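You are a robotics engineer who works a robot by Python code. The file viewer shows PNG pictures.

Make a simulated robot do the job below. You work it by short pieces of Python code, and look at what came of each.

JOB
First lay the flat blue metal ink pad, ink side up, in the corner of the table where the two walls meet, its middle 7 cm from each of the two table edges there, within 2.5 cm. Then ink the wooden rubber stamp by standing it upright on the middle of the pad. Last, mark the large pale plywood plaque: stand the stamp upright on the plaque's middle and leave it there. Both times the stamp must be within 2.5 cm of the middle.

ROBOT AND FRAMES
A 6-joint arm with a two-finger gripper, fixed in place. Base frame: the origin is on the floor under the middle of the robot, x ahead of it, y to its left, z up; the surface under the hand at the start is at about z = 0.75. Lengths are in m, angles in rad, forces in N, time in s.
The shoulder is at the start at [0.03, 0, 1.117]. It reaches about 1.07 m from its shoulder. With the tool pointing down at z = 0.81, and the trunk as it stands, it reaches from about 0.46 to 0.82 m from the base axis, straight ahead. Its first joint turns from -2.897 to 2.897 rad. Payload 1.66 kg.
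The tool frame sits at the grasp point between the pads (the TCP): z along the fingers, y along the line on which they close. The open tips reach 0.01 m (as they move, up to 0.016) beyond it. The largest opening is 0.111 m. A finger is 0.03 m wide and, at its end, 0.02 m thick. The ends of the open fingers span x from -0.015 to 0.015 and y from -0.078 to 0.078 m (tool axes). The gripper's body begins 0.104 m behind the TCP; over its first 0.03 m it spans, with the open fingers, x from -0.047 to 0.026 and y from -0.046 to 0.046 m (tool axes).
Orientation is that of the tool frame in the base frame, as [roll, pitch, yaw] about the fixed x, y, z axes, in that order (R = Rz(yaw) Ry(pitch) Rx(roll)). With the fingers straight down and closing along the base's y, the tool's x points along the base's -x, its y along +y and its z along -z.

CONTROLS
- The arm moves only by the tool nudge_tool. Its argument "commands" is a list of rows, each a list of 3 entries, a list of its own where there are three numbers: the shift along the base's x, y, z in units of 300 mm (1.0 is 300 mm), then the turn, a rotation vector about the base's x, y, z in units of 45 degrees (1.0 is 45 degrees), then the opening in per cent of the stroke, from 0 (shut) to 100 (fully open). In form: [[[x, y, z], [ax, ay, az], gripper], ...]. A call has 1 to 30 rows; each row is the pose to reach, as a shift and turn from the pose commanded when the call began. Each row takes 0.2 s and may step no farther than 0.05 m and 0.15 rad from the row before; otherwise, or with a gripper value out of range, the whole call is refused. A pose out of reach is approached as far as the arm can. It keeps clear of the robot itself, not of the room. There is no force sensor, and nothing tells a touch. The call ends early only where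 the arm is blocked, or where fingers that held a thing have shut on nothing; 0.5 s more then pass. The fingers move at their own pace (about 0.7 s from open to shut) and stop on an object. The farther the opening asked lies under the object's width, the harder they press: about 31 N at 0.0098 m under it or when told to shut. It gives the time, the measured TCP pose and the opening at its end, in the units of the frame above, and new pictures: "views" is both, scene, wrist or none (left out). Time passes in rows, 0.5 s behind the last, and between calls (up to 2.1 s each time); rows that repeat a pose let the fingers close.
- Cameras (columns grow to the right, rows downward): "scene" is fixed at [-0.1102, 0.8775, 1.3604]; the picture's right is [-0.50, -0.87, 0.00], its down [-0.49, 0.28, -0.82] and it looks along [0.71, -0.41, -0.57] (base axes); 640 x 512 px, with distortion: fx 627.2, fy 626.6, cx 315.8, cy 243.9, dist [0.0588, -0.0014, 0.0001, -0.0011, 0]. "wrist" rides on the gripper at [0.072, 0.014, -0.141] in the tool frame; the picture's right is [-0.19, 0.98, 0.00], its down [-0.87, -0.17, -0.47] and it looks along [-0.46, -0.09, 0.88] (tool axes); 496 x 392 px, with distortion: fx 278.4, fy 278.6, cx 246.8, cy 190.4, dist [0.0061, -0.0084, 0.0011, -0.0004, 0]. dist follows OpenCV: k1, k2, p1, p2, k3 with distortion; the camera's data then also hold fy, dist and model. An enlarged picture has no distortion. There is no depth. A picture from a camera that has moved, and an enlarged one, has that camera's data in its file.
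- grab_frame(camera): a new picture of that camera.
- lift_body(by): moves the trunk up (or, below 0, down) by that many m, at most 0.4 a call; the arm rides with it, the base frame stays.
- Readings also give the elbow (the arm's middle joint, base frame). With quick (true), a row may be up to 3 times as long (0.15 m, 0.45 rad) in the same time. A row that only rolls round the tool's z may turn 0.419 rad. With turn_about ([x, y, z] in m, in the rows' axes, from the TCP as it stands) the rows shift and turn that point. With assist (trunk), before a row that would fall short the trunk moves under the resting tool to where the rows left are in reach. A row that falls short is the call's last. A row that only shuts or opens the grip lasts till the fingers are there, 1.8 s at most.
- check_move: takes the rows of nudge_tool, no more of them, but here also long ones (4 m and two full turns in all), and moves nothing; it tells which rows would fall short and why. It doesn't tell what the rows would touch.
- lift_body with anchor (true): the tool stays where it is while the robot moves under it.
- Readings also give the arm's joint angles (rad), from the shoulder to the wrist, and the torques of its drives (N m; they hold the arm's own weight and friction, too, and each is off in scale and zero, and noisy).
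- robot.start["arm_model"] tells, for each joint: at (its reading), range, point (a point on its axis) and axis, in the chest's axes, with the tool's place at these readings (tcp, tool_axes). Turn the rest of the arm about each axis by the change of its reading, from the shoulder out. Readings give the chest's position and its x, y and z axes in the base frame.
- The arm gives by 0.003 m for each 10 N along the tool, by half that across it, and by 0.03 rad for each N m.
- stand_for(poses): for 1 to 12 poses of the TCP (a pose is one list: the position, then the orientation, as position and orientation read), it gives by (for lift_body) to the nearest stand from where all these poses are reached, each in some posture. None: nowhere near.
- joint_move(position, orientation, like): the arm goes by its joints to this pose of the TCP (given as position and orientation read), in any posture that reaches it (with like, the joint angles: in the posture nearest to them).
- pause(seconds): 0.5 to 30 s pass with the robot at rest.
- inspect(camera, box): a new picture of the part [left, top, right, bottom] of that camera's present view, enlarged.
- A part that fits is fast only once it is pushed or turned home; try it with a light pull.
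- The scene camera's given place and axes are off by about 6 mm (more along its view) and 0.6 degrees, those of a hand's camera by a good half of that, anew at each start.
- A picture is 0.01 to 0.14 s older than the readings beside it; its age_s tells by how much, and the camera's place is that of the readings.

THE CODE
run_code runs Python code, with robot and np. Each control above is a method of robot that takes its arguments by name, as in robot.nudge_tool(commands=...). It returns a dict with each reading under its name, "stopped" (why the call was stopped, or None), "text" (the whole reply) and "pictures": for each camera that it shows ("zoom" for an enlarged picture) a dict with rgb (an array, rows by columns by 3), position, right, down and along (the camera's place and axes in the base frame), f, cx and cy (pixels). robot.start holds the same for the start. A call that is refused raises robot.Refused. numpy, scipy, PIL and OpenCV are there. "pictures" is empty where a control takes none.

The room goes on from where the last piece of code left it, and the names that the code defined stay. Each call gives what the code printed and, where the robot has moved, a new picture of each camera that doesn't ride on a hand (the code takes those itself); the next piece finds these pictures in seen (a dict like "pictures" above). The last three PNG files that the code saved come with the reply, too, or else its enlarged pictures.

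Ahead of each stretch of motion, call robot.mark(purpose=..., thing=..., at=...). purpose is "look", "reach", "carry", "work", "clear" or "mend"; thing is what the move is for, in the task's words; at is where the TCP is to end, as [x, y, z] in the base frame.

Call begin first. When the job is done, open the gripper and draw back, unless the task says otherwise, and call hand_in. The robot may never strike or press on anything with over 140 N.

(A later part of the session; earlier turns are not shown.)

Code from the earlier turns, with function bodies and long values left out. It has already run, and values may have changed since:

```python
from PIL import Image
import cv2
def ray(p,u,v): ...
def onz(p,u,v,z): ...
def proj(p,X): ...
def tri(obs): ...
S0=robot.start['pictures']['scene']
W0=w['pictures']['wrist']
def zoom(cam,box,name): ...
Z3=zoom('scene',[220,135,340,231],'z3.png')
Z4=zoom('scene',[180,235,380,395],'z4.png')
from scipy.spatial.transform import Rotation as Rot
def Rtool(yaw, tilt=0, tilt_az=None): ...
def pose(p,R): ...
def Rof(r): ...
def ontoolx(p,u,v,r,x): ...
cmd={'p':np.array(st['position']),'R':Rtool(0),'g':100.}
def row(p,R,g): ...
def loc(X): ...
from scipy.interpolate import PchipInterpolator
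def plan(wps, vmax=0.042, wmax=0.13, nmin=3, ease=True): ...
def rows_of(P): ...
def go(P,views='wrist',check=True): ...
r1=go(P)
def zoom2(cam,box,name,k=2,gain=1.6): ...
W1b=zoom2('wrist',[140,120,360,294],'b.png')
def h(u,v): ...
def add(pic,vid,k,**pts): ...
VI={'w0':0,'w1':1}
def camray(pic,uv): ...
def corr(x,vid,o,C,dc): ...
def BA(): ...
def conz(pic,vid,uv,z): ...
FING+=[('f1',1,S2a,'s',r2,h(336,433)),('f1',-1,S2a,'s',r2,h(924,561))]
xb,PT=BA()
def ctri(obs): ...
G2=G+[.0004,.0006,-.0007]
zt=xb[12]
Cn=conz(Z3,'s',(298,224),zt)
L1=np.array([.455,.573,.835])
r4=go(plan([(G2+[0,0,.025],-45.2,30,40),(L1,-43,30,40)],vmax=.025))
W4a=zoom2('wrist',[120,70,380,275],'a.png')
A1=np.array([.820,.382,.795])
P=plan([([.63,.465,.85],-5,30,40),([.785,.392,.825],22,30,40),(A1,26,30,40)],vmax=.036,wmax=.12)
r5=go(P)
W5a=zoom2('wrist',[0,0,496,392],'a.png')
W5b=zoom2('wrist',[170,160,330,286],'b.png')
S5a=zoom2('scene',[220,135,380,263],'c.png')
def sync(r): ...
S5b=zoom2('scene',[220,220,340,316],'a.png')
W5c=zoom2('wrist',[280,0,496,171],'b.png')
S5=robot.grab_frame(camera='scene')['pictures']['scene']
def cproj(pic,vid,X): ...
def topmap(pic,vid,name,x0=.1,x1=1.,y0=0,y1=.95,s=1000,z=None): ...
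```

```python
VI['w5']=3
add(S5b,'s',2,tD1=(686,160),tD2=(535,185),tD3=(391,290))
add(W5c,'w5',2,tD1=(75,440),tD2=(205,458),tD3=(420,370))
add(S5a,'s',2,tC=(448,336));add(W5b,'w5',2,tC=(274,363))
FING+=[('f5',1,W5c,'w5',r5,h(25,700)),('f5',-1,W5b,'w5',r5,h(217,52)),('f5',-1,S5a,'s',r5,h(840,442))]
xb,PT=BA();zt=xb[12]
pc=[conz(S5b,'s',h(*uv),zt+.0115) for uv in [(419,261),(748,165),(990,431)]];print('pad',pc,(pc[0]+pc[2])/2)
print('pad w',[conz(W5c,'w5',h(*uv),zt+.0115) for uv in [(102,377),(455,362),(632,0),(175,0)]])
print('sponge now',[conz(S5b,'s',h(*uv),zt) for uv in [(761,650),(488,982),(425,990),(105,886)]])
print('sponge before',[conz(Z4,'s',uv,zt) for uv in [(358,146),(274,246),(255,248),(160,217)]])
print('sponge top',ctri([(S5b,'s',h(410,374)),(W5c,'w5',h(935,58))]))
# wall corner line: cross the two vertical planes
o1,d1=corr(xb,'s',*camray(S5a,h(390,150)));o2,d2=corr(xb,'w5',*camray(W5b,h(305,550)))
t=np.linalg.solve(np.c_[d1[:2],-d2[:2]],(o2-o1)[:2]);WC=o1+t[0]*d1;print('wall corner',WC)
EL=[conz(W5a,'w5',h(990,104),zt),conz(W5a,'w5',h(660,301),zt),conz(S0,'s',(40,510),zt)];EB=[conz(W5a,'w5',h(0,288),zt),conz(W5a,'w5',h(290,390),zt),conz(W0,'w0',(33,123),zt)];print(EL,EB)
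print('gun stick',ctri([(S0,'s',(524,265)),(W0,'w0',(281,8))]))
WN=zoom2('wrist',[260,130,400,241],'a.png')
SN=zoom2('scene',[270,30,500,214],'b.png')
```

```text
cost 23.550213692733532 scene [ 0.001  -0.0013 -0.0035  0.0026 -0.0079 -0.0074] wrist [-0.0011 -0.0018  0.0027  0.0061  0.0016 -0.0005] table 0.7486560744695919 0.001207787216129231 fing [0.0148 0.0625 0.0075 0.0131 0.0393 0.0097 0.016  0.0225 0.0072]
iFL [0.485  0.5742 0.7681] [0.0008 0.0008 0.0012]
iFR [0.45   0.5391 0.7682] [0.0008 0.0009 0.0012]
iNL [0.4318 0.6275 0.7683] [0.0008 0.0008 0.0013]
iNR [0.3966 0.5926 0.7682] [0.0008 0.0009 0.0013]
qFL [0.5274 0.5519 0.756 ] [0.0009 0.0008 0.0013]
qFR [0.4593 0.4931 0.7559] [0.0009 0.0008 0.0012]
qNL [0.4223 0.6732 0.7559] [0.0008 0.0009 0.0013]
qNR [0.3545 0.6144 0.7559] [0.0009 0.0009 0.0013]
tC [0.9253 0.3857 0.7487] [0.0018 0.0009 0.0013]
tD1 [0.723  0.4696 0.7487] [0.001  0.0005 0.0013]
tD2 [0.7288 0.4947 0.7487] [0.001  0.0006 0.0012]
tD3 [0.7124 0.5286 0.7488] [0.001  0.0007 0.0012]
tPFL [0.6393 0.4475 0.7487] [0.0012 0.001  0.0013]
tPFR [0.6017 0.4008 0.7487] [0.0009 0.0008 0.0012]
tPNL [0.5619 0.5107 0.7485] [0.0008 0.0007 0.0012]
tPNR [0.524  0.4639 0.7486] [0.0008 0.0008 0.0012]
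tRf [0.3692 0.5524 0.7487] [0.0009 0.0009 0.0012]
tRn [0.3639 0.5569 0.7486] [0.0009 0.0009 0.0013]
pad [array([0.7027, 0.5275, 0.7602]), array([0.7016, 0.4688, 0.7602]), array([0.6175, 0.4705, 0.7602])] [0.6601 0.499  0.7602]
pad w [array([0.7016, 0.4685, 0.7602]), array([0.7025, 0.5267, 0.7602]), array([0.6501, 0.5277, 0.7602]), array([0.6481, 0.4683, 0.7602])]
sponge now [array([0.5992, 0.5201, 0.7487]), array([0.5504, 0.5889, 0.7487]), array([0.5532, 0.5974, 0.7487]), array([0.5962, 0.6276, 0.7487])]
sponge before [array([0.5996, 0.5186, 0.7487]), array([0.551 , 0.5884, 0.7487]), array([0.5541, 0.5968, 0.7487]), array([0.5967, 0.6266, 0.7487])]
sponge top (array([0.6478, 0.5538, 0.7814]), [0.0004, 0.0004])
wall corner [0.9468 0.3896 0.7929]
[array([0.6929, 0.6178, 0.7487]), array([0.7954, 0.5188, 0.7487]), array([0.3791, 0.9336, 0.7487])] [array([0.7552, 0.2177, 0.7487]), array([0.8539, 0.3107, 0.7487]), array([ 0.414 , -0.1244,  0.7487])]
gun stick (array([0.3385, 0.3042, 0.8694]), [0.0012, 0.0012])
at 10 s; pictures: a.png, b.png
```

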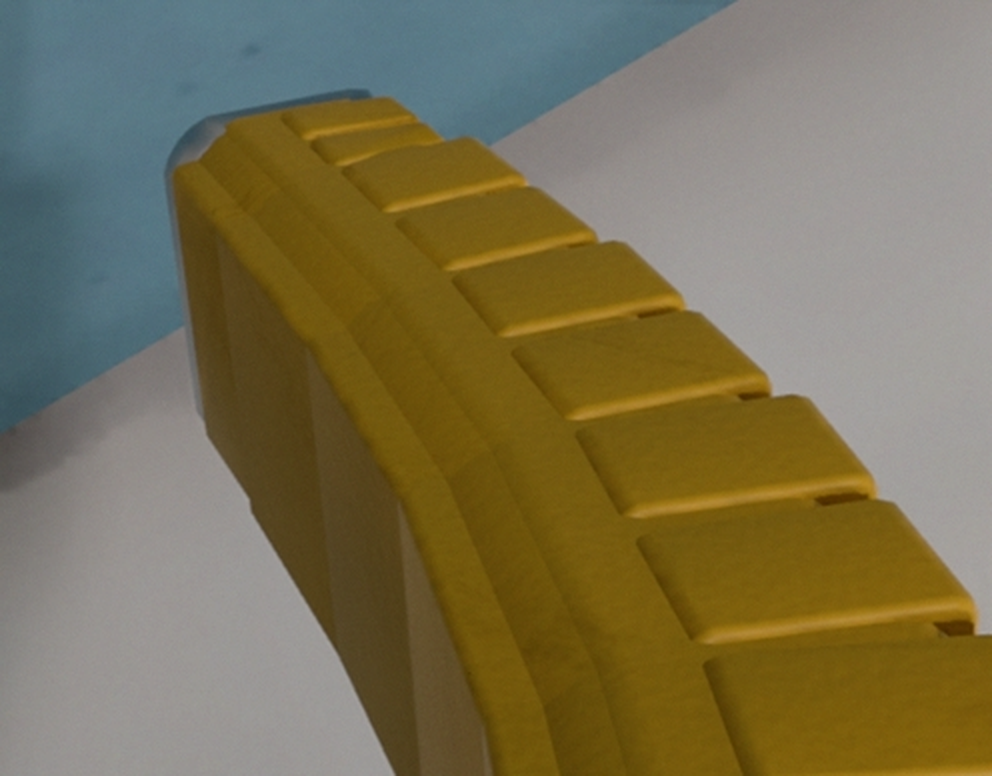

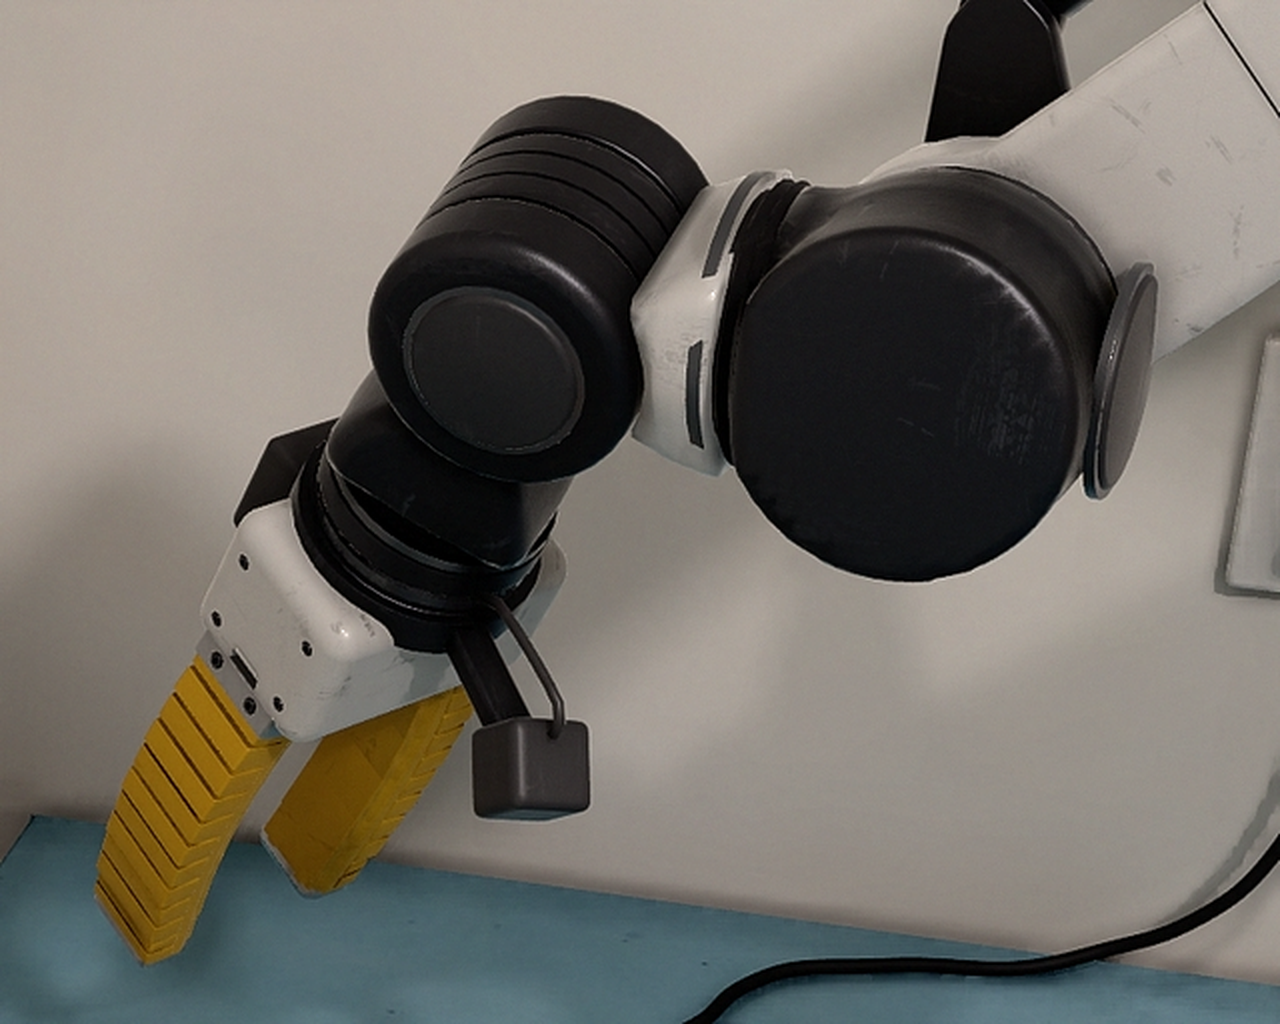

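```python
def ctoolx(pic,vid,uv,r,x):
    o,d=corr(xb,vid,*camray(pic,uv));R=Rof(r);o=R.T@(o-np.array(r['position']));d=R.T@d
    return o+d*(x-o[0])/d[0]
print('w.045',[ctoolx(WN,'w5',h(*uv),r5,.015)[1:] for uv in [(174,170),(215,220),(305,335),(400,497),(487,720),(392,98),(368,90)]])
print('w.055',[ctoolx(W4a,'x',h(*uv),r4,.015)[1:] for uv in [(670,308),(690,360),(745,500),(787,630),(790,277)]])
print('w.0755',[ctoolx(W1b,'w1',h(*uv),r1,.015)[1:] for uv in [(778,126),(790,180),(832,345),(865,490),(897,700),(922,92)]])
print('plug',ctri([(S0,'s',(517,136)),(W0,'w0',(160,255))]))
def plan2(wps,vmax=.042,wmax=.13,nmin=2,start=None):
    s0=start or (cmd['p'],cmd['R'],cmd['g']);R0=s0[1]
    Q=np.array([[*p,*Rot.from_matrix(R@R0.T).as_rotvec(),g] for p,R,g in [s0]+list(wps)],float)
    def cost(a,b): return max(np.linalg.norm(a[:3]-b[:3])/vmax,(Rot.from_rotvec(a[3:6])*Rot.from_rotvec(b[3:6]).inv()).magnitude()/wmax,1e-6)
    s=np.r_[0,np.cumsum([cost(a,b) for a,b in zip(Q[:-1],Q[1:])])]
    f=PchipInterpolator(s,Q);ss=np.linspace(0,s[-1],300);D=f(ss)
    L=np.r_[0,np.cumsum([cost(a,b) for a,b in zip(D[:-1],D[1:])])];n=nmin
    while True:
        k=np.arange(n)+.5;wt=np.minimum(1,np.minimum(k/2.,(n-k)/2.5))
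        if (wt/wt.sum()*L[-1]).max()<=1: break
        n+=1
    return [(q[:3],Rot.from_rotvec(q[3:6]).as_matrix()@R0,float(np.clip(q[6],0,100))) for q in f(np.interp(np.cumsum(wt)/wt.sum()*L[-1],L,ss))]
nL=np.array([.7085,.7057,0]);nB=np.array([.7057,-.7085,0]);CN=PT['tC'].copy()
def clearance(P):
    out=[]
    for p,R,g in P:
        w_=g/100*.111/2+.024
        pts=[[x,y,z] for x in(-.015,.015) for y in(-w_,w_) for z in(.014,)]+[[x,y,-.05] for x in(-.018,.018) for y in(-max(w_,.058),max(w_,.058))]+[[x,y,z] for x in(-.047,.026) for y in(-.048,.048) for z in(-.104,-.15)]+[[x,y,z] for x in(.06,.1) for y in(-.005,.035) for z in(-.135,-.17)]
        X=np.array(p)+np.array(pts)@R.T;Wr=np.array(p)-.25*R[:,2]
        rad=Wr-[.03,0,Wr[2]];r_=np.linalg.norm(rad);Bd=Wr-.1*rad/r_
        dd=[min(((CN-X)@n).min(),(CN-Wr)@n-.06,(CN-Bd)@n-.068)+.013 for n in(nL,nB)]
        out.append(dd+[X[:4,2].min()-zt,X[8:,2].min()-zt,Wr[2]-.06-zt,-r_])
    print('min clearance: left wall, back wall, tips/table, body/table, wrist/table, -r',np.min(out,0))
def go2(P,views='wrist',check=True):
    rows=[row(*q) for q in P]
    if check:
        t=robot.check_move(commands=rows)['text']
        if 'every row is in reach' not in t: raise RuntimeError(t)
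    r=robot.nudge_tool(commands=rows,views=views) if views else robot.nudge_tool(commands=rows)
    cmd.update(p=np.array(P[-1][0]),R=P[-1][1],g=P[-1][2])
    print(len(rows),'rows; stopped',r['stopped'],'pos',r['position'],'err',np.array(r['position'])-cmd['p'],'roterr',Rot.from_matrix(Rof(r)@cmd['R'].T).as_rotvec(),'width',r['width'],'q',r['joint angles'],'tq',r['joint torques'])
    if r['stopped']: sync(r)
    return r
Ra=Rtool(-91,-45);Rb=Rtool(-91,45);Rc=Rtool(-91,-50);Rd=Rtool(0,40)
Pa=plan2([([.660,.470,.825],Ra,86)]);clearance(Pa)
Pb=plan2([([.660,.490,.769],Ra,86)],start=Pa[-1]);clearance(Pb)
Pc=plan2([([.655,.47,.80],Ra,72),([.535,.385,.80],Rb,72),([.535,.385,.787],Rb,72)],start=Pb[-1]);clearance(Pc)
Pd=plan2([([.535,.36,.787],Rc,86)],start=Pc[-1]);clearance(Pd)
Pe=plan2([([.62,.385,.81],Rtool(-60,0),72),([.826,.385,.775],Rd,82)],start=Pd[-1]);clearance(Pe)
seq=Pa[::4]+[Pa[-1],Pb[-1]]+Pc[::4]+[Pc[-1]]+Pd[::4]+[Pd[-1]]+Pe[::4]+[Pe[-1]];print(len(Pa),len(seq))
print(robot.check_move(commands=[row(*q) for q in seq])['text'])
```

```text
w.045 [array([0.022 , 0.0096]), array([ 0.0237, -0.0018]), array([ 0.0266, -0.0229]), array([ 0.028 , -0.0443]), array([ 0.0276, -0.0645]), array([0.0409, 0.0169]), array([0.0395, 0.0197])]
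w.055 [array([0.0283, 0.0102]), array([ 0.0279, -0.0095]), array([ 0.0271, -0.0459]), array([ 0.026 , -0.0671]), array([0.0469, 0.014 ])]
w.0755 [array([0.0389, 0.0049]), array([ 0.0367, -0.0118]), array([ 0.0324, -0.0475]), array([ 0.0298, -0.0676]), array([ 0.0263, -0.0869]), array([0.057 , 0.0076])]
plug (array([0.6085, 0.075 , 0.9007]), [0.0091, 0.0091])
min clearance: left wall, back wall, tips/table, body/table, wrist/table, -r [ 0.0734  0.0768  0.0475  0.1166  0.1931 -0.7278]
min clearance: left wall, back wall, tips/table, body/table, wrist/table, -r [ 0.0627  0.0847 -0.0002  0.0606  0.1371 -0.7008]
min clearance: left wall, back wall, tips/table, body/table, wrist/table, -r [ 0.0686  0.0797  0.0086  0.0631  0.1459 -0.7574]
min clearance: left wall, back wall, tips/table, body/table, wrist/table, -r [ 0.1076  0.0768  0.0178  0.0685  0.139  -0.7527]
min clearance: left wall, back wall, tips/table, body/table, wrist/table, -r [ 0.0203  0.0188  0.006   0.0655  0.1459 -0.743 ]
19 23
would fall short: row 12, 13 (row 12: joint 5 at its end (1 is at the shoulder); short by 0.014 m and 0.175 rad; another posture of the arm reaches the last pose; with assist the robot looks for a place from which the rows are in reach)
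at 10 s; pictures: scene
```

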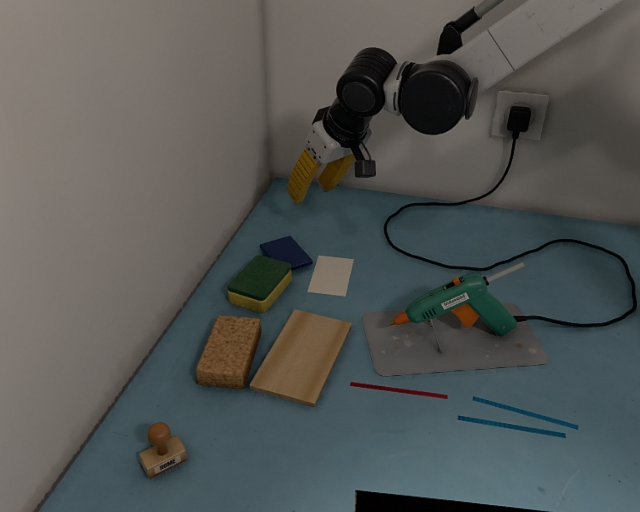

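```python
o,d=corr(xb,'s',*camray(S0,(520,118)));print('socket',o+d*((CN-o)@nB+.013)/(d@nB))
Rb=Rtool(-71,45);Rc=Rtool(-71,-45);Rd=Rtool(0,45)
Pc=plan2([([.655,.47,.80],Ra,72),([.535,.385,.80],Rb,72),([.535,.385,.787],Rb,72)],start=Pb[-1]);clearance(Pc)
Pd=plan2([([.528,.405,.787],Rc,86)],start=Pc[-1]);clearance(Pd)
Pe=plan2([([.62,.385,.81],Rtool(-50,5),72),([.826,.385,.775],Rd,82)],start=Pd[-1]);clearance(Pe)
seq=Pa[::4]+[Pa[-1],Pb[-1]]+Pc[::4]+[Pc[-1]]+Pd[::4]+[Pd[-1]]+Pe[::4]+[Pe[-1]];print(len(Pa),len(seq))
print(robot.check_move(commands=[row(*q) for q in seq])['text'])
```

```text
socket [0.6142 0.0576 0.9236]
min clearance: left wall, back wall, tips/table, body/table, wrist/table, -r [ 0.0687  0.0796  0.0087  0.0631  0.146  -0.7107]
min clearance: left wall, back wall, tips/table, body/table, wrist/table, -r [ 0.1551  0.0879  0.0178  0.0682  0.1551 -0.708 ]
min clearance: left wall, back wall, tips/table, body/table, wrist/table, -r [ 0.0203  0.0188  0.0058  0.0511  0.1431 -0.7292]
19 23
every row is in reach
at 10 s; pictures: scene
```

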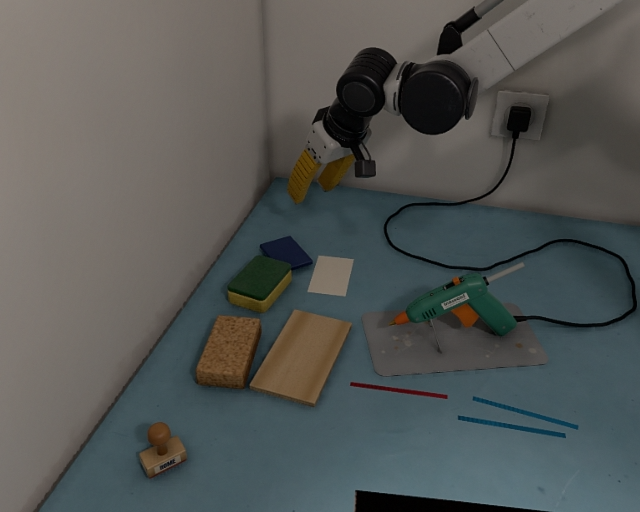

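```python
Pa=plan2([([.660,.462,.812],Ra,88)],wmax=.14);clearance(Pa)
robot.mark(purpose='mend',thing='blue metal ink pad',at=[.660,.462,.812])
r6=go2(Pa)
W6a=zoom2('wrist',[0,0,496,392],'a.png')
W6b=zoom2('wrist',[130,50,370,240],'b.png')
S6a=zoom2('scene',[220,180,380,308],'c.png')
```

```text
min clearance: left wall, back wall, tips/table, body/table, wrist/table, -r [ 0.0772  0.0712  0.0375  0.1036  0.1801 -0.7256]
18 rows; stopped None pos [0.6604, 0.4604, 0.811] err [ 0.0004 -0.0016 -0.001 ] roterr [ 0.0006 -0.0004 -0.0008] width 0.0979 q [-0.426, 1.234, 0.0, 2.395, 0.735, 1.26, 1.894] tq [-0.53, -24.8, 0.71, -10.8, 1.35, -0.52, -0.01]
at 14 s; pictures: scene, a.png, b.png, c.png
```

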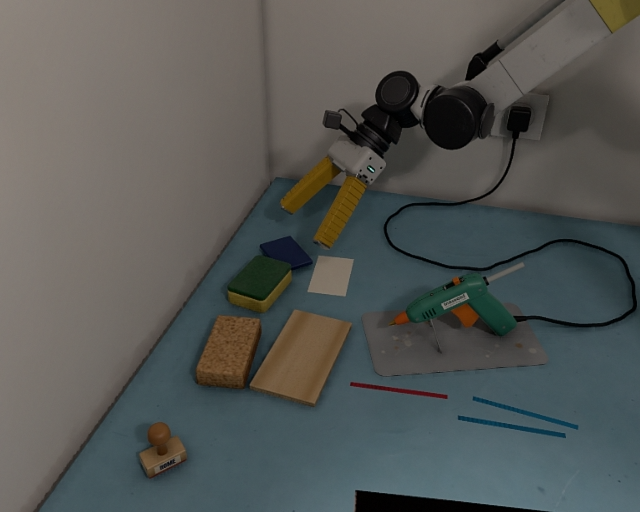

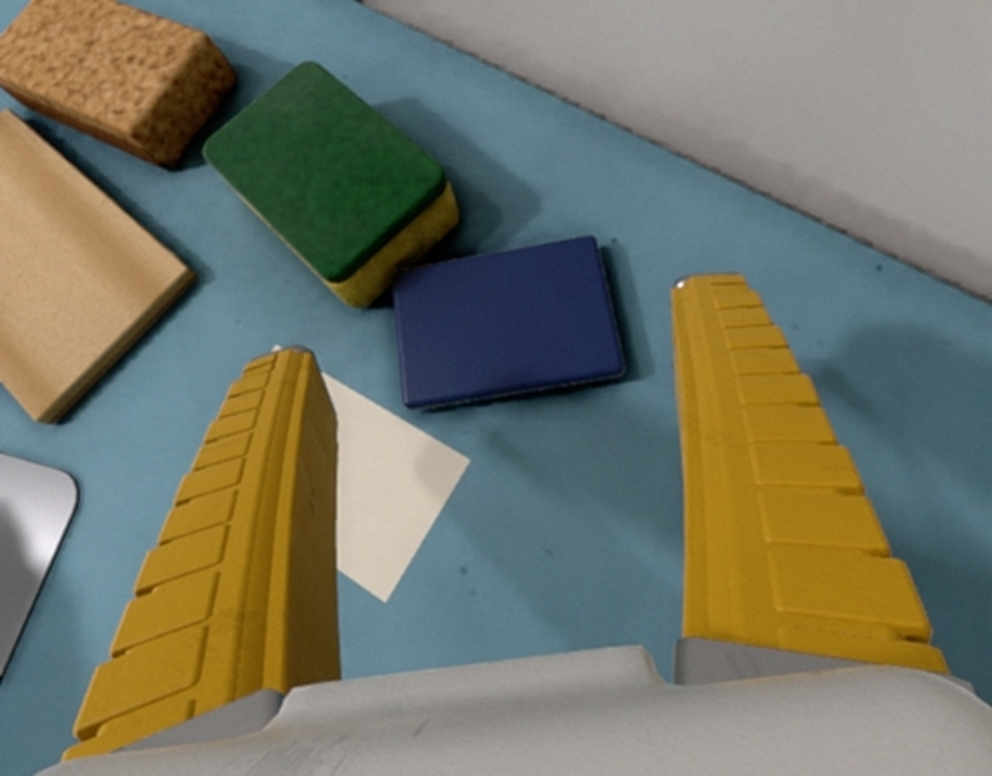

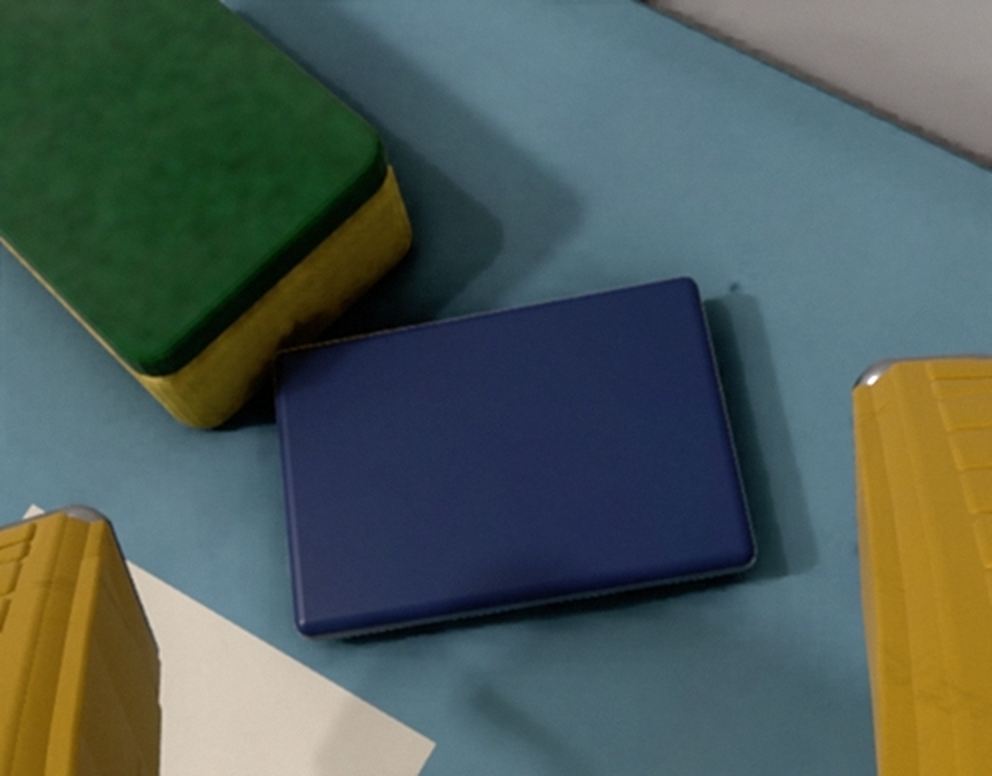

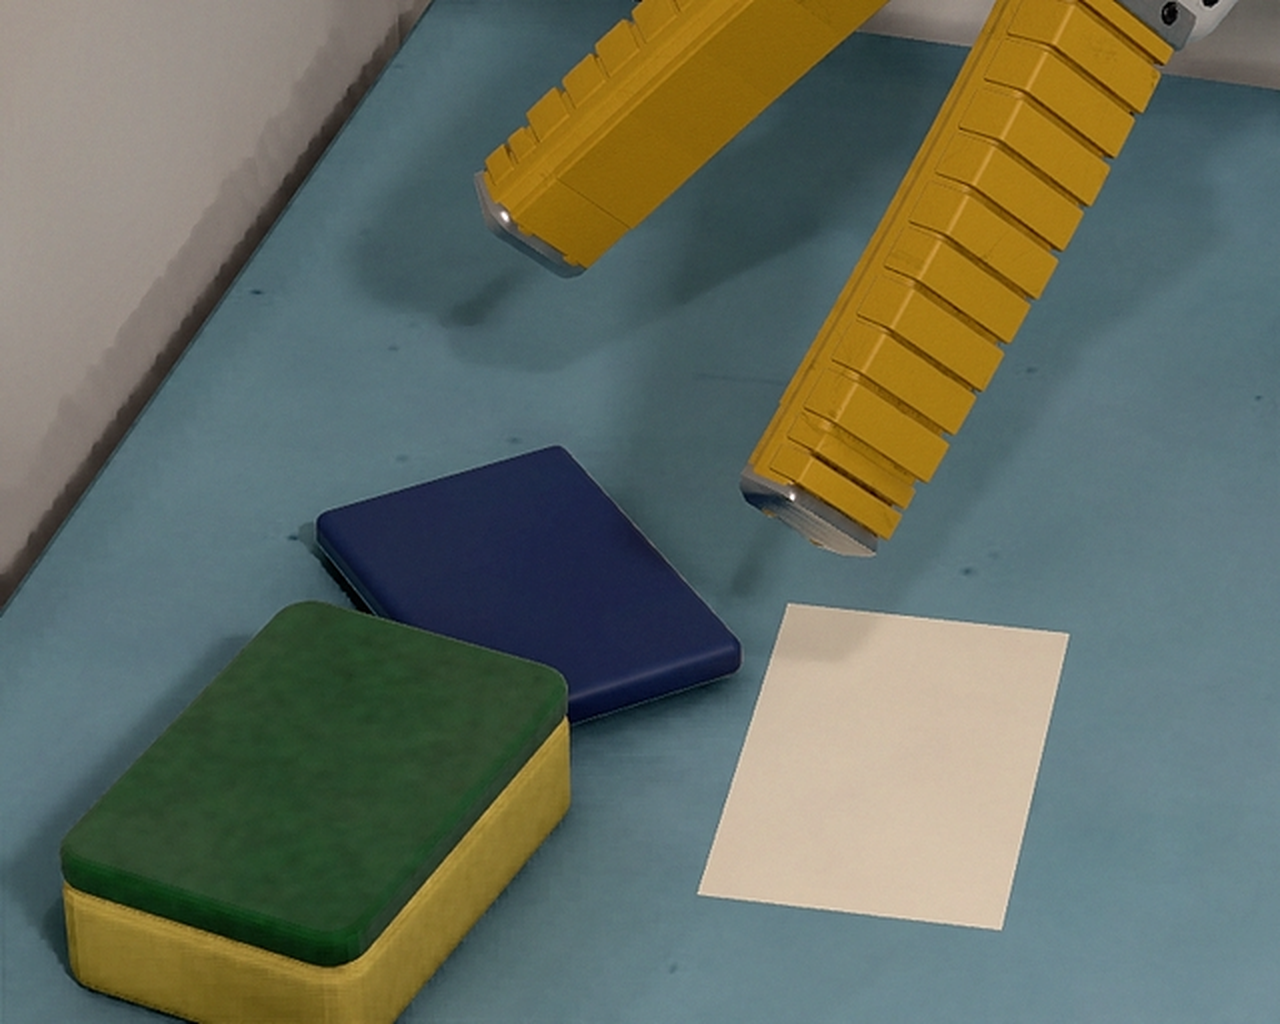

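```python
VI['w6']=4
add(W6b,'w6',2,tD3=(735,288),tPFL=(436,743),tPNL=(33,503))
add(W6a,'w6',2,tPFR=(385,602),qFL=(192,270),qFR=(39,422))
FING+=[('f6',1,W6b,'w6',r6,h(853,388)),('f6',-1,W6b,'w6',r6,h(108,521)),('f6',1,S6a,'s',r6,h(512,232)),('f6',-1,S6a,'s',r6,h(748,463))]
xb,PT=BA();zt=xb[12];CN=PT['tC'].copy()
pc=np.array([conz(W6b,'w6',h(*uv),zt+.0105) for uv in [(273,352),(694,276),(757,559),(296,634)]]);print('pad',pc,pc.mean(0),np.degrees(np.arctan2(*(pc[1]+pc[2]-pc[0]-pc[3])[1::-1])))
print('pad s',[conz(S5b,'s',h(*uv),zt+.0115) for uv in [(419,261),(748,165),(990,431)]])
print('sponge',conz(W6b,'w6',h(205,429),zt),conz(W6b,'w6',h(158,376),.773))
def tool(r,X): return Rof(r).T@(X-np.array(r['position']))
def ctooly(pic,vid,uv,r,y):
    o,d=corr(xb,vid,*camray(pic,uv));R=Rof(r);o=R.T@(o-np.array(r['position']));d=R.T@d
    return o+d*(y-o[1])/d[1]
print([ctooly(S6a,'s',h(*uv),r6,y) for uv,y in [((512,232),.054),((586,268),.054),((570,277),.057),((630,228),.0505)]])
```

```text
cost 33.562970406090784 scene [ 0.0017 -0.0015 -0.0033  0.0038 -0.0088 -0.0085] wrist [-0.0007 -0.0007  0.0027  0.0052  0.0016 -0.0032] table 0.7496629932014872 0.0006068344625579594 fing [0.0138 0.0623 0.0064 0.012  0.0394 0.0095 0.0149 0.0223 0.0059 0.0118
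 0.0526 0.0085]
iFL [0.4857 0.5739 0.769 ] [0.0006 0.0006 0.0007]
iFR [0.4508 0.5387 0.7691] [0.0006 0.0007 0.0007]
iNL [0.4324 0.6272 0.7692] [0.0006 0.0006 0.0007]
iNR [0.3973 0.5921 0.7691] [0.0006 0.0006 0.0007]
qFL [0.5283 0.5516 0.7569] [0.0005 0.0006 0.0006]
qFR [0.4601 0.4929 0.757 ] [0.0006 0.0006 0.0006]
qNL [0.4227 0.6729 0.7569] [0.0007 0.0006 0.0007]
qNR [0.355  0.6139 0.7569] [0.0006 0.0007 0.0007]
tC [0.9271 0.3857 0.7497] [0.0016 0.0008 0.0007]
tD1 [0.7241 0.4694 0.7497] [0.0007 0.0005 0.0007]
tD2 [0.7298 0.4945 0.7497] [0.0007 0.0005 0.0007]
tD3 [0.7136 0.5282 0.7496] [0.0005 0.0006 0.0007]
tPFL [0.6404 0.4471 0.7496] [0.0004 0.0005 0.0007]
tPFR [0.6021 0.4009 0.75  ] [0.0005 0.0005 0.0006]
tPNL [0.5629 0.5107 0.7495] [0.0005 0.0005 0.0006]
tPNR [0.5248 0.4636 0.7497] [0.0006 0.0006 0.0007]
tRf [0.3699 0.5519 0.7497] [0.0006 0.0007 0.0007]
tRn [0.3646 0.5563 0.7496] [0.0006 0.0007 0.0007]
pad [[0.6202 0.5285 0.7602]
 [0.7046 0.5263 0.7602]
 [0.7038 0.4679 0.7602]
 [0.6189 0.4696 0.7602]] [0.6619 0.4981 0.7602] -1.3265108527990803
pad s [array([0.7036, 0.5274, 0.7612]), array([0.7027, 0.4686, 0.7612]), array([0.6185, 0.4703, 0.7612])]
sponge [0.6014 0.5201 0.7497] [0.601  0.5208 0.773 ]
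[array([0.0089, 0.054 , 0.0104]), array([-0.0133,  0.054 ,  0.008 ]), array([-0.0138,  0.057 ,  0.012 ]), array([-0.0131,  0.0505, -0.005 ])]
at 14 s; pictures: none, as the robot has not moved
```

```python
Ra=Rtool(-91.3,-45);Ga=np.array([.6612,.4945,.7705])
robot.mark(purpose='mend',thing='blue metal ink pad',at=Ga.tolist())
r7=go2(plan2([(Ga+[0,-.005,.014],Ra,86),(Ga,Ra,84)],vmax=.018))
W7b=zoom2('wrist',[110,60,390,281],'b.png')
S7a=zoom2('scene',[240,200,350,288],'c.png')
```

```text
6 rows; stopped None pos [0.6624, 0.495, 0.7693] err [ 0.0012  0.0005 -0.0012] roterr [ 0.0006 -0.0004  0.0045] width 0.0941 q [-0.468, 1.358, 0.0, 2.382, 0.724, 1.232, 1.929] tq [-0.35, -25.87, 0.58, -10.29, 1.2, -0.46, -0.04]
at 15 s; pictures: scene, b.png, c.png
```

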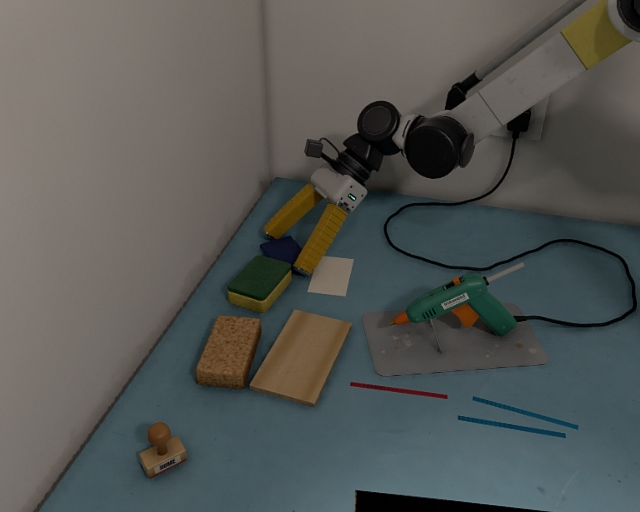

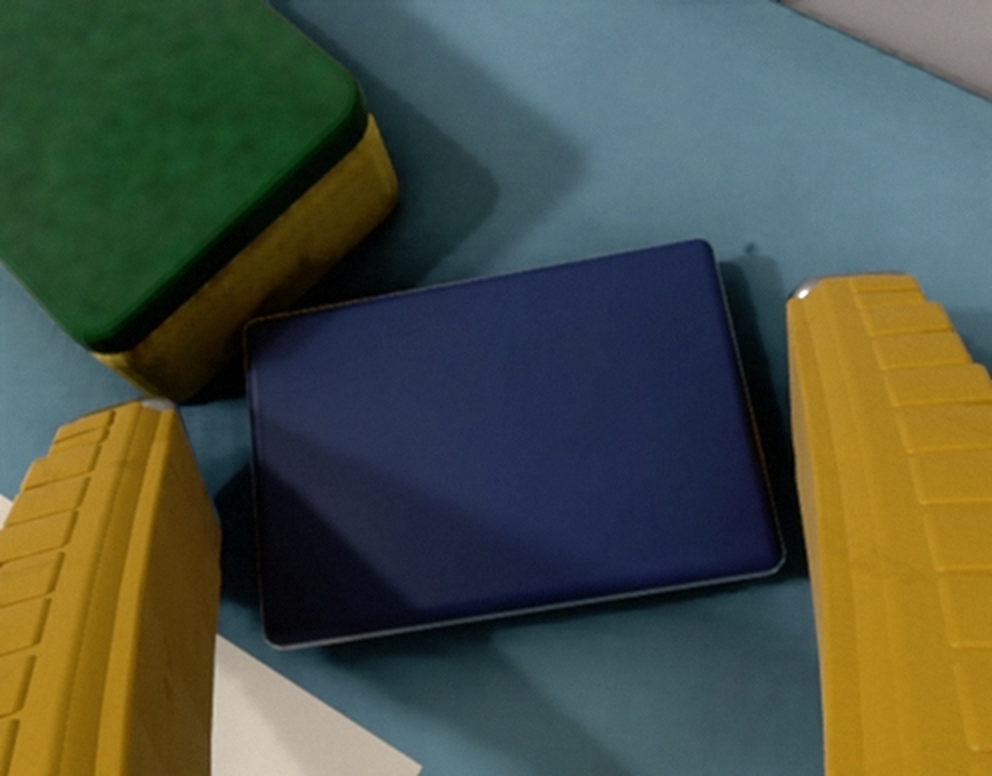

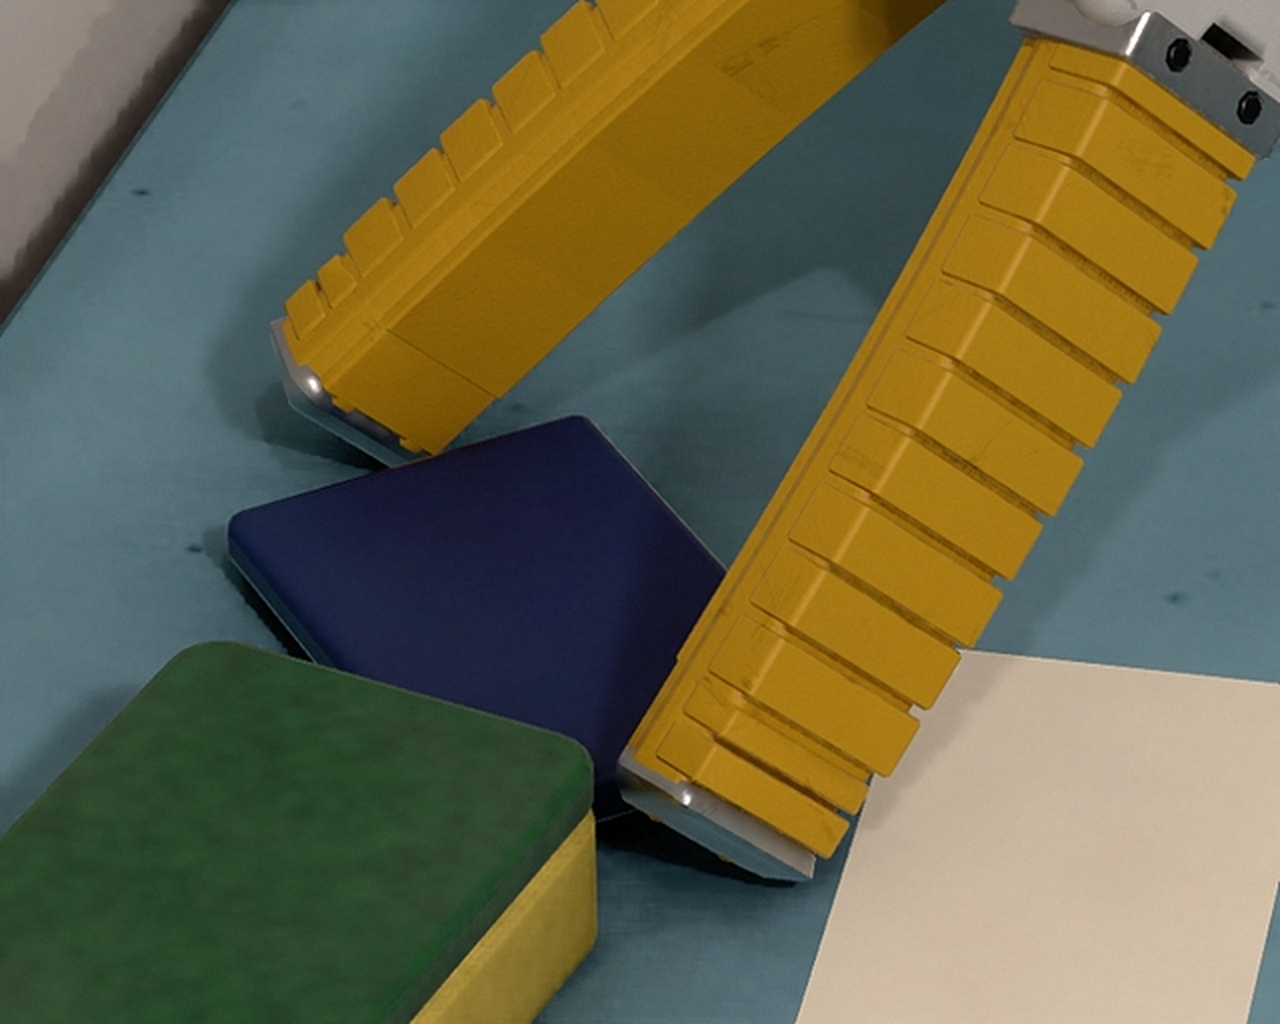

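```python
robot.mark(purpose='mend',thing='blue metal ink pad',at=Ga.tolist())
r8=go2([(Ga,Ra,70.)])
W8b=zoom2('wrist',[110,60,390,281],'b.png')
S8a=zoom2('scene',[240,200,350,288],'c.png')
```

```text
1 rows; stopped None pos [0.6625, 0.4949, 0.769] err [ 0.0013  0.0004 -0.0015] roterr [ 0.0006 -0.0011  0.0038] width 0.0847 q [-0.468, 1.358, 0.0, 2.382, 0.724, 1.232, 1.929] tq [-0.91, -25.31, 0.31, -10.59, 1.37, -0.44, 0.04]
at 16 s; pictures: scene, b.png, c.png
```

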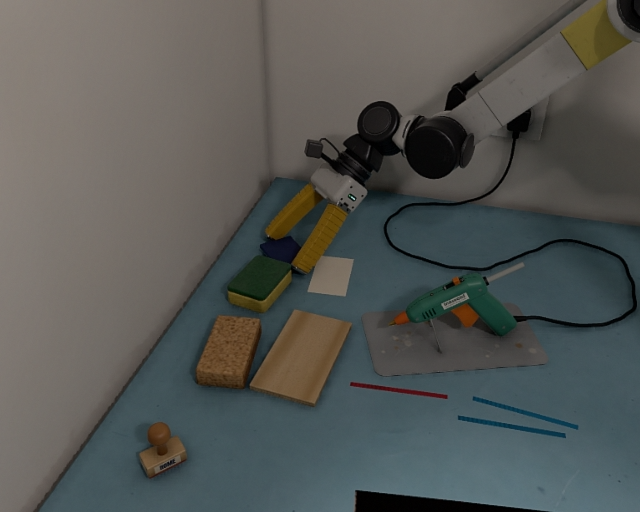

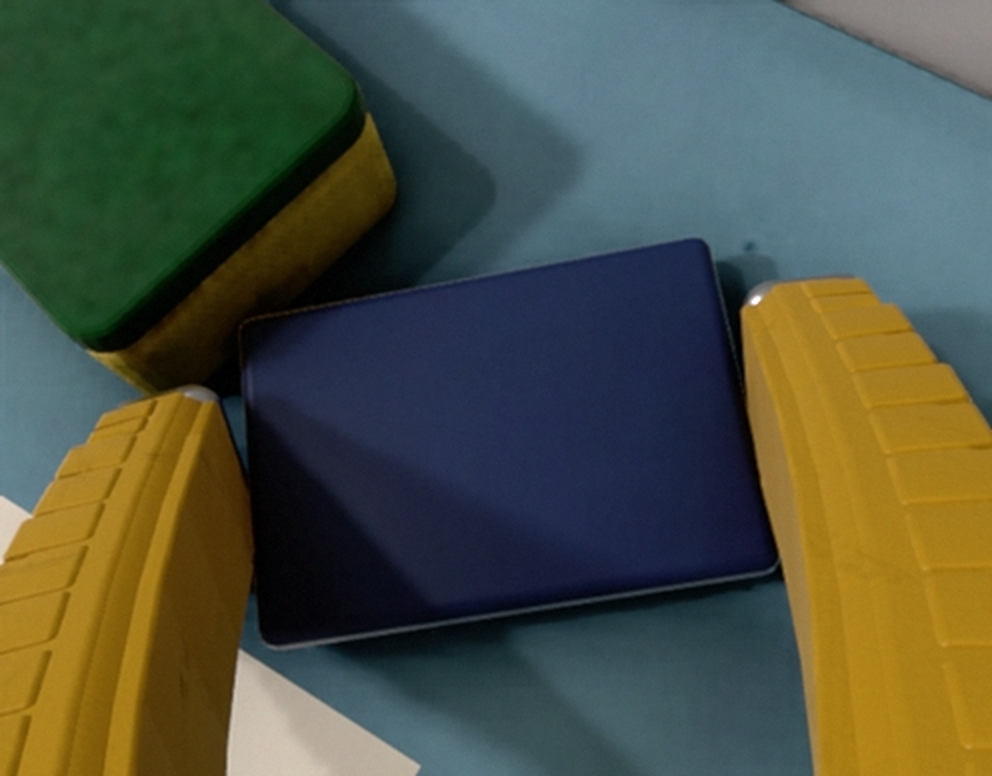

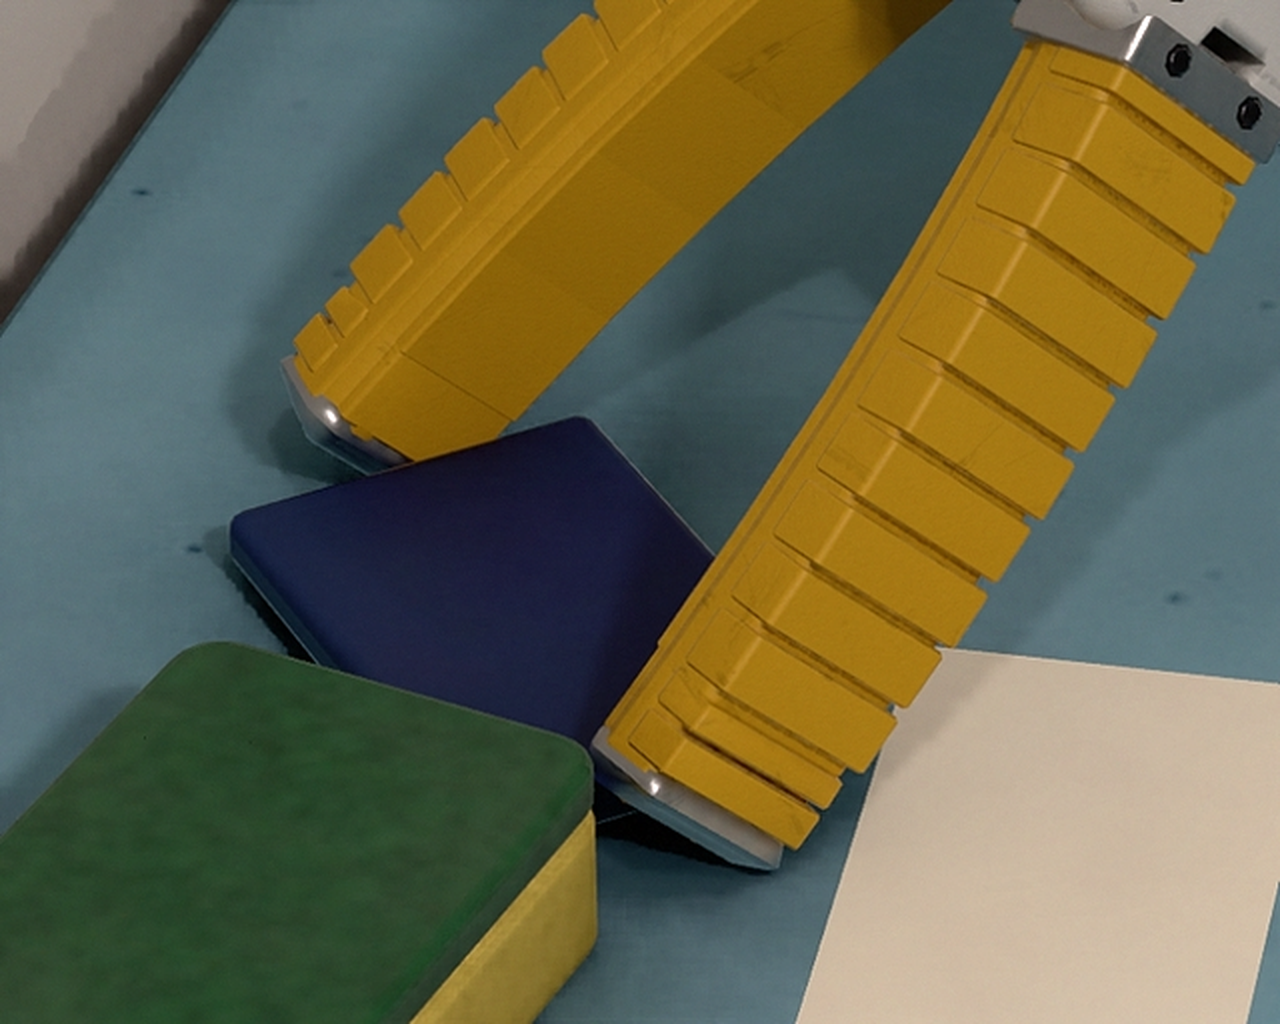

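```python
Gb=np.array([.527,.400,.790])
Pc=plan2([(Ga+[-.002,-.016,.018],Rtool(-91,-42),70),([.59,.43,.800],Rtool(-80,0),70),(Gb,Rb,70)],vmax=.018,wmax=.095);clearance(Pc)
for p,R,g in Pc[:5]: print(p)
robot.mark(purpose='mend',thing='blue metal ink pad',at=Gb.tolist())
r9=go2(Pc)
W9b=zoom2('wrist',[110,60,390,281],'b.png')
S9a=zoom2('scene',[300,205,430,309],'c.png')
```

```text
min clearance: left wall, back wall, tips/table, body/table, wrist/table, -r [ 0.0684  0.0917  0.0038  0.0651  0.1423 -0.7175]
[0.6611 0.4917 0.774 ]
[0.6601 0.4833 0.7845]
[0.6554 0.4702 0.7915]
[0.6475 0.4615 0.7943]
[0.6387 0.455  0.7962]
20 rows; stopped None pos [0.5276, 0.4002, 0.7883] err [ 0.0006  0.0002 -0.0017] roterr [ 0.0012 -0.0023 -0.0009] width 0.0847 q [-0.909, 1.346, 0.0, 2.321, -0.698, 1.967, 2.005] tq [-0.96, -25.03, 0.25, -10.57, -1.21, 0.48, 0.01]
at 20 s; pictures: scene, b.png, c.png
```

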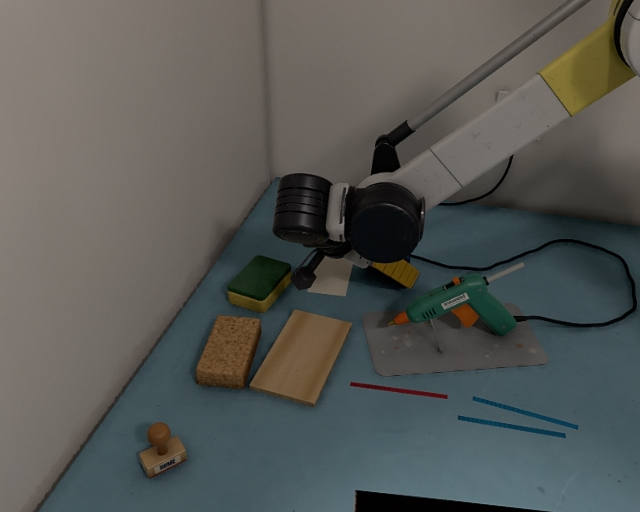

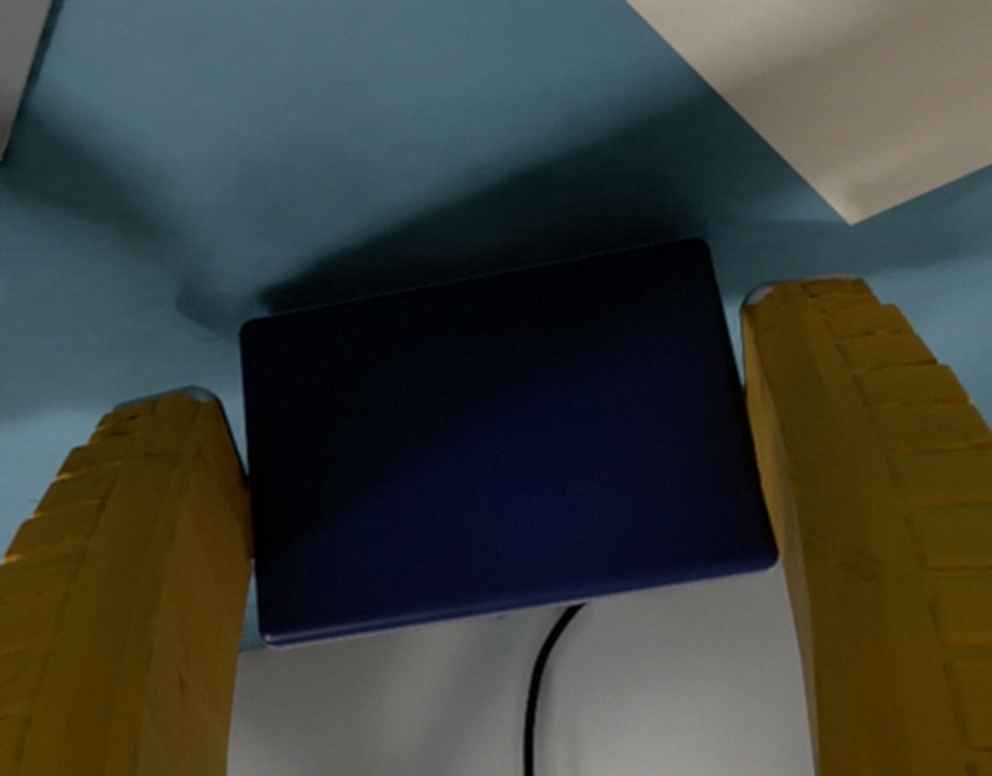

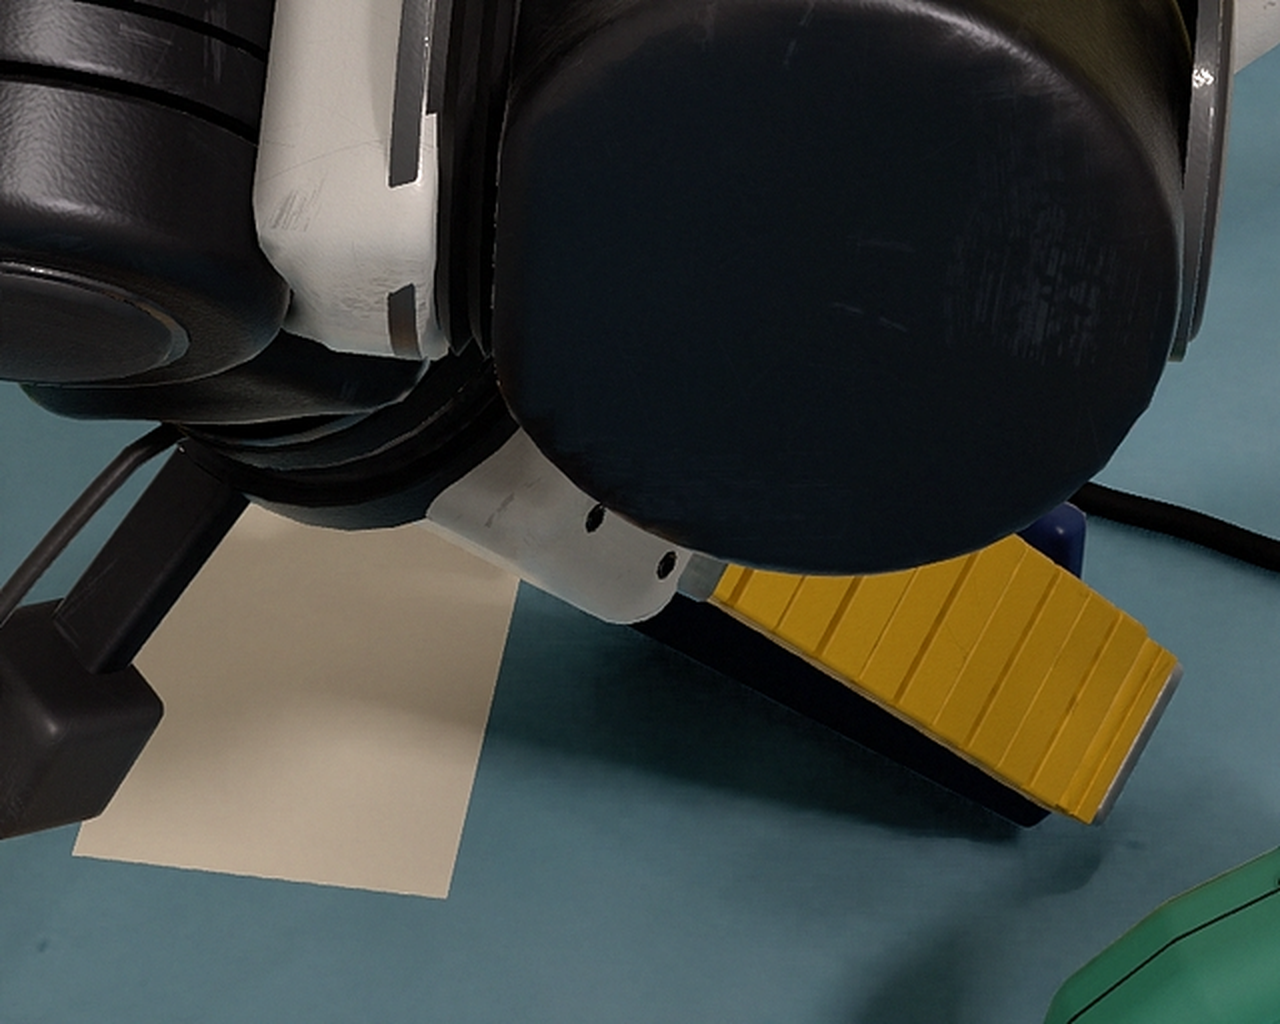

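```python
pc8=np.array([conz(W8b,'x',h(*uv),zt+.0105) for uv in [(239,324),(707,235),(779,562),(260,643)]]);print(pc8,pc8.mean(0))
Tt=np.array([tool(r8,X) for X in pc8]);print(Tt)
now=np.array(r9['position'])+Tt@Rof(r9).T;print(now)
n=Rof(r9)@Rof(r8).T@[0,0,1];print('metal normal',n)
```

```text
[[0.6204 0.5291 0.7602]
 [0.7055 0.528  0.7602]
 [0.704  0.4696 0.7602]
 [0.6194 0.4711 0.7602]] [0.6623 0.4995 0.7602]
[[ 0.0174 -0.0427  0.0299]
 [ 0.0177  0.0424  0.0303]
 [-0.0236  0.0419 -0.0111]
 [-0.0236 -0.0426 -0.0112]]
[[0.4901 0.378  0.7548]
 [0.5707 0.4056 0.7545]
 [0.5701 0.4054 0.8129]
 [0.4901 0.378  0.8128]]
metal normal [-0.3237  0.9462 -0.0002]
at 20 s; pictures: none, as the robot has not moved
```

```python
Gb2=Gb+[0,0,-.0052];Rb2=Rtool(-71,45.4)
robot.mark(purpose='mend',thing='blue metal ink pad',at=Gb2.tolist())
r10=go2([(Gb+[0,0,-.003],Rb2,70),(Gb2,Rb2,70)])
W10b=zoom2('wrist',[110,60,390,281],'b.png',gain=2.5)
S10a=zoom2('scene',[335,235,435,315],'c.png',gain=2.5)
```

```text
2 rows; stopped None pos [0.5268, 0.3996, 0.7845] err [-0.0002 -0.0004 -0.0003] roterr [ 0.0007  0.0022 -0.0043] width 0.0852 q [-0.911, 1.36, 0.0, 2.321, -0.703, 1.974, 2.004] tq [-1.43, -24.82, 0.52, -8.74, -0.38, 0.36, -0.1]
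at 21 s; pictures: scene, b.png, c.png
```

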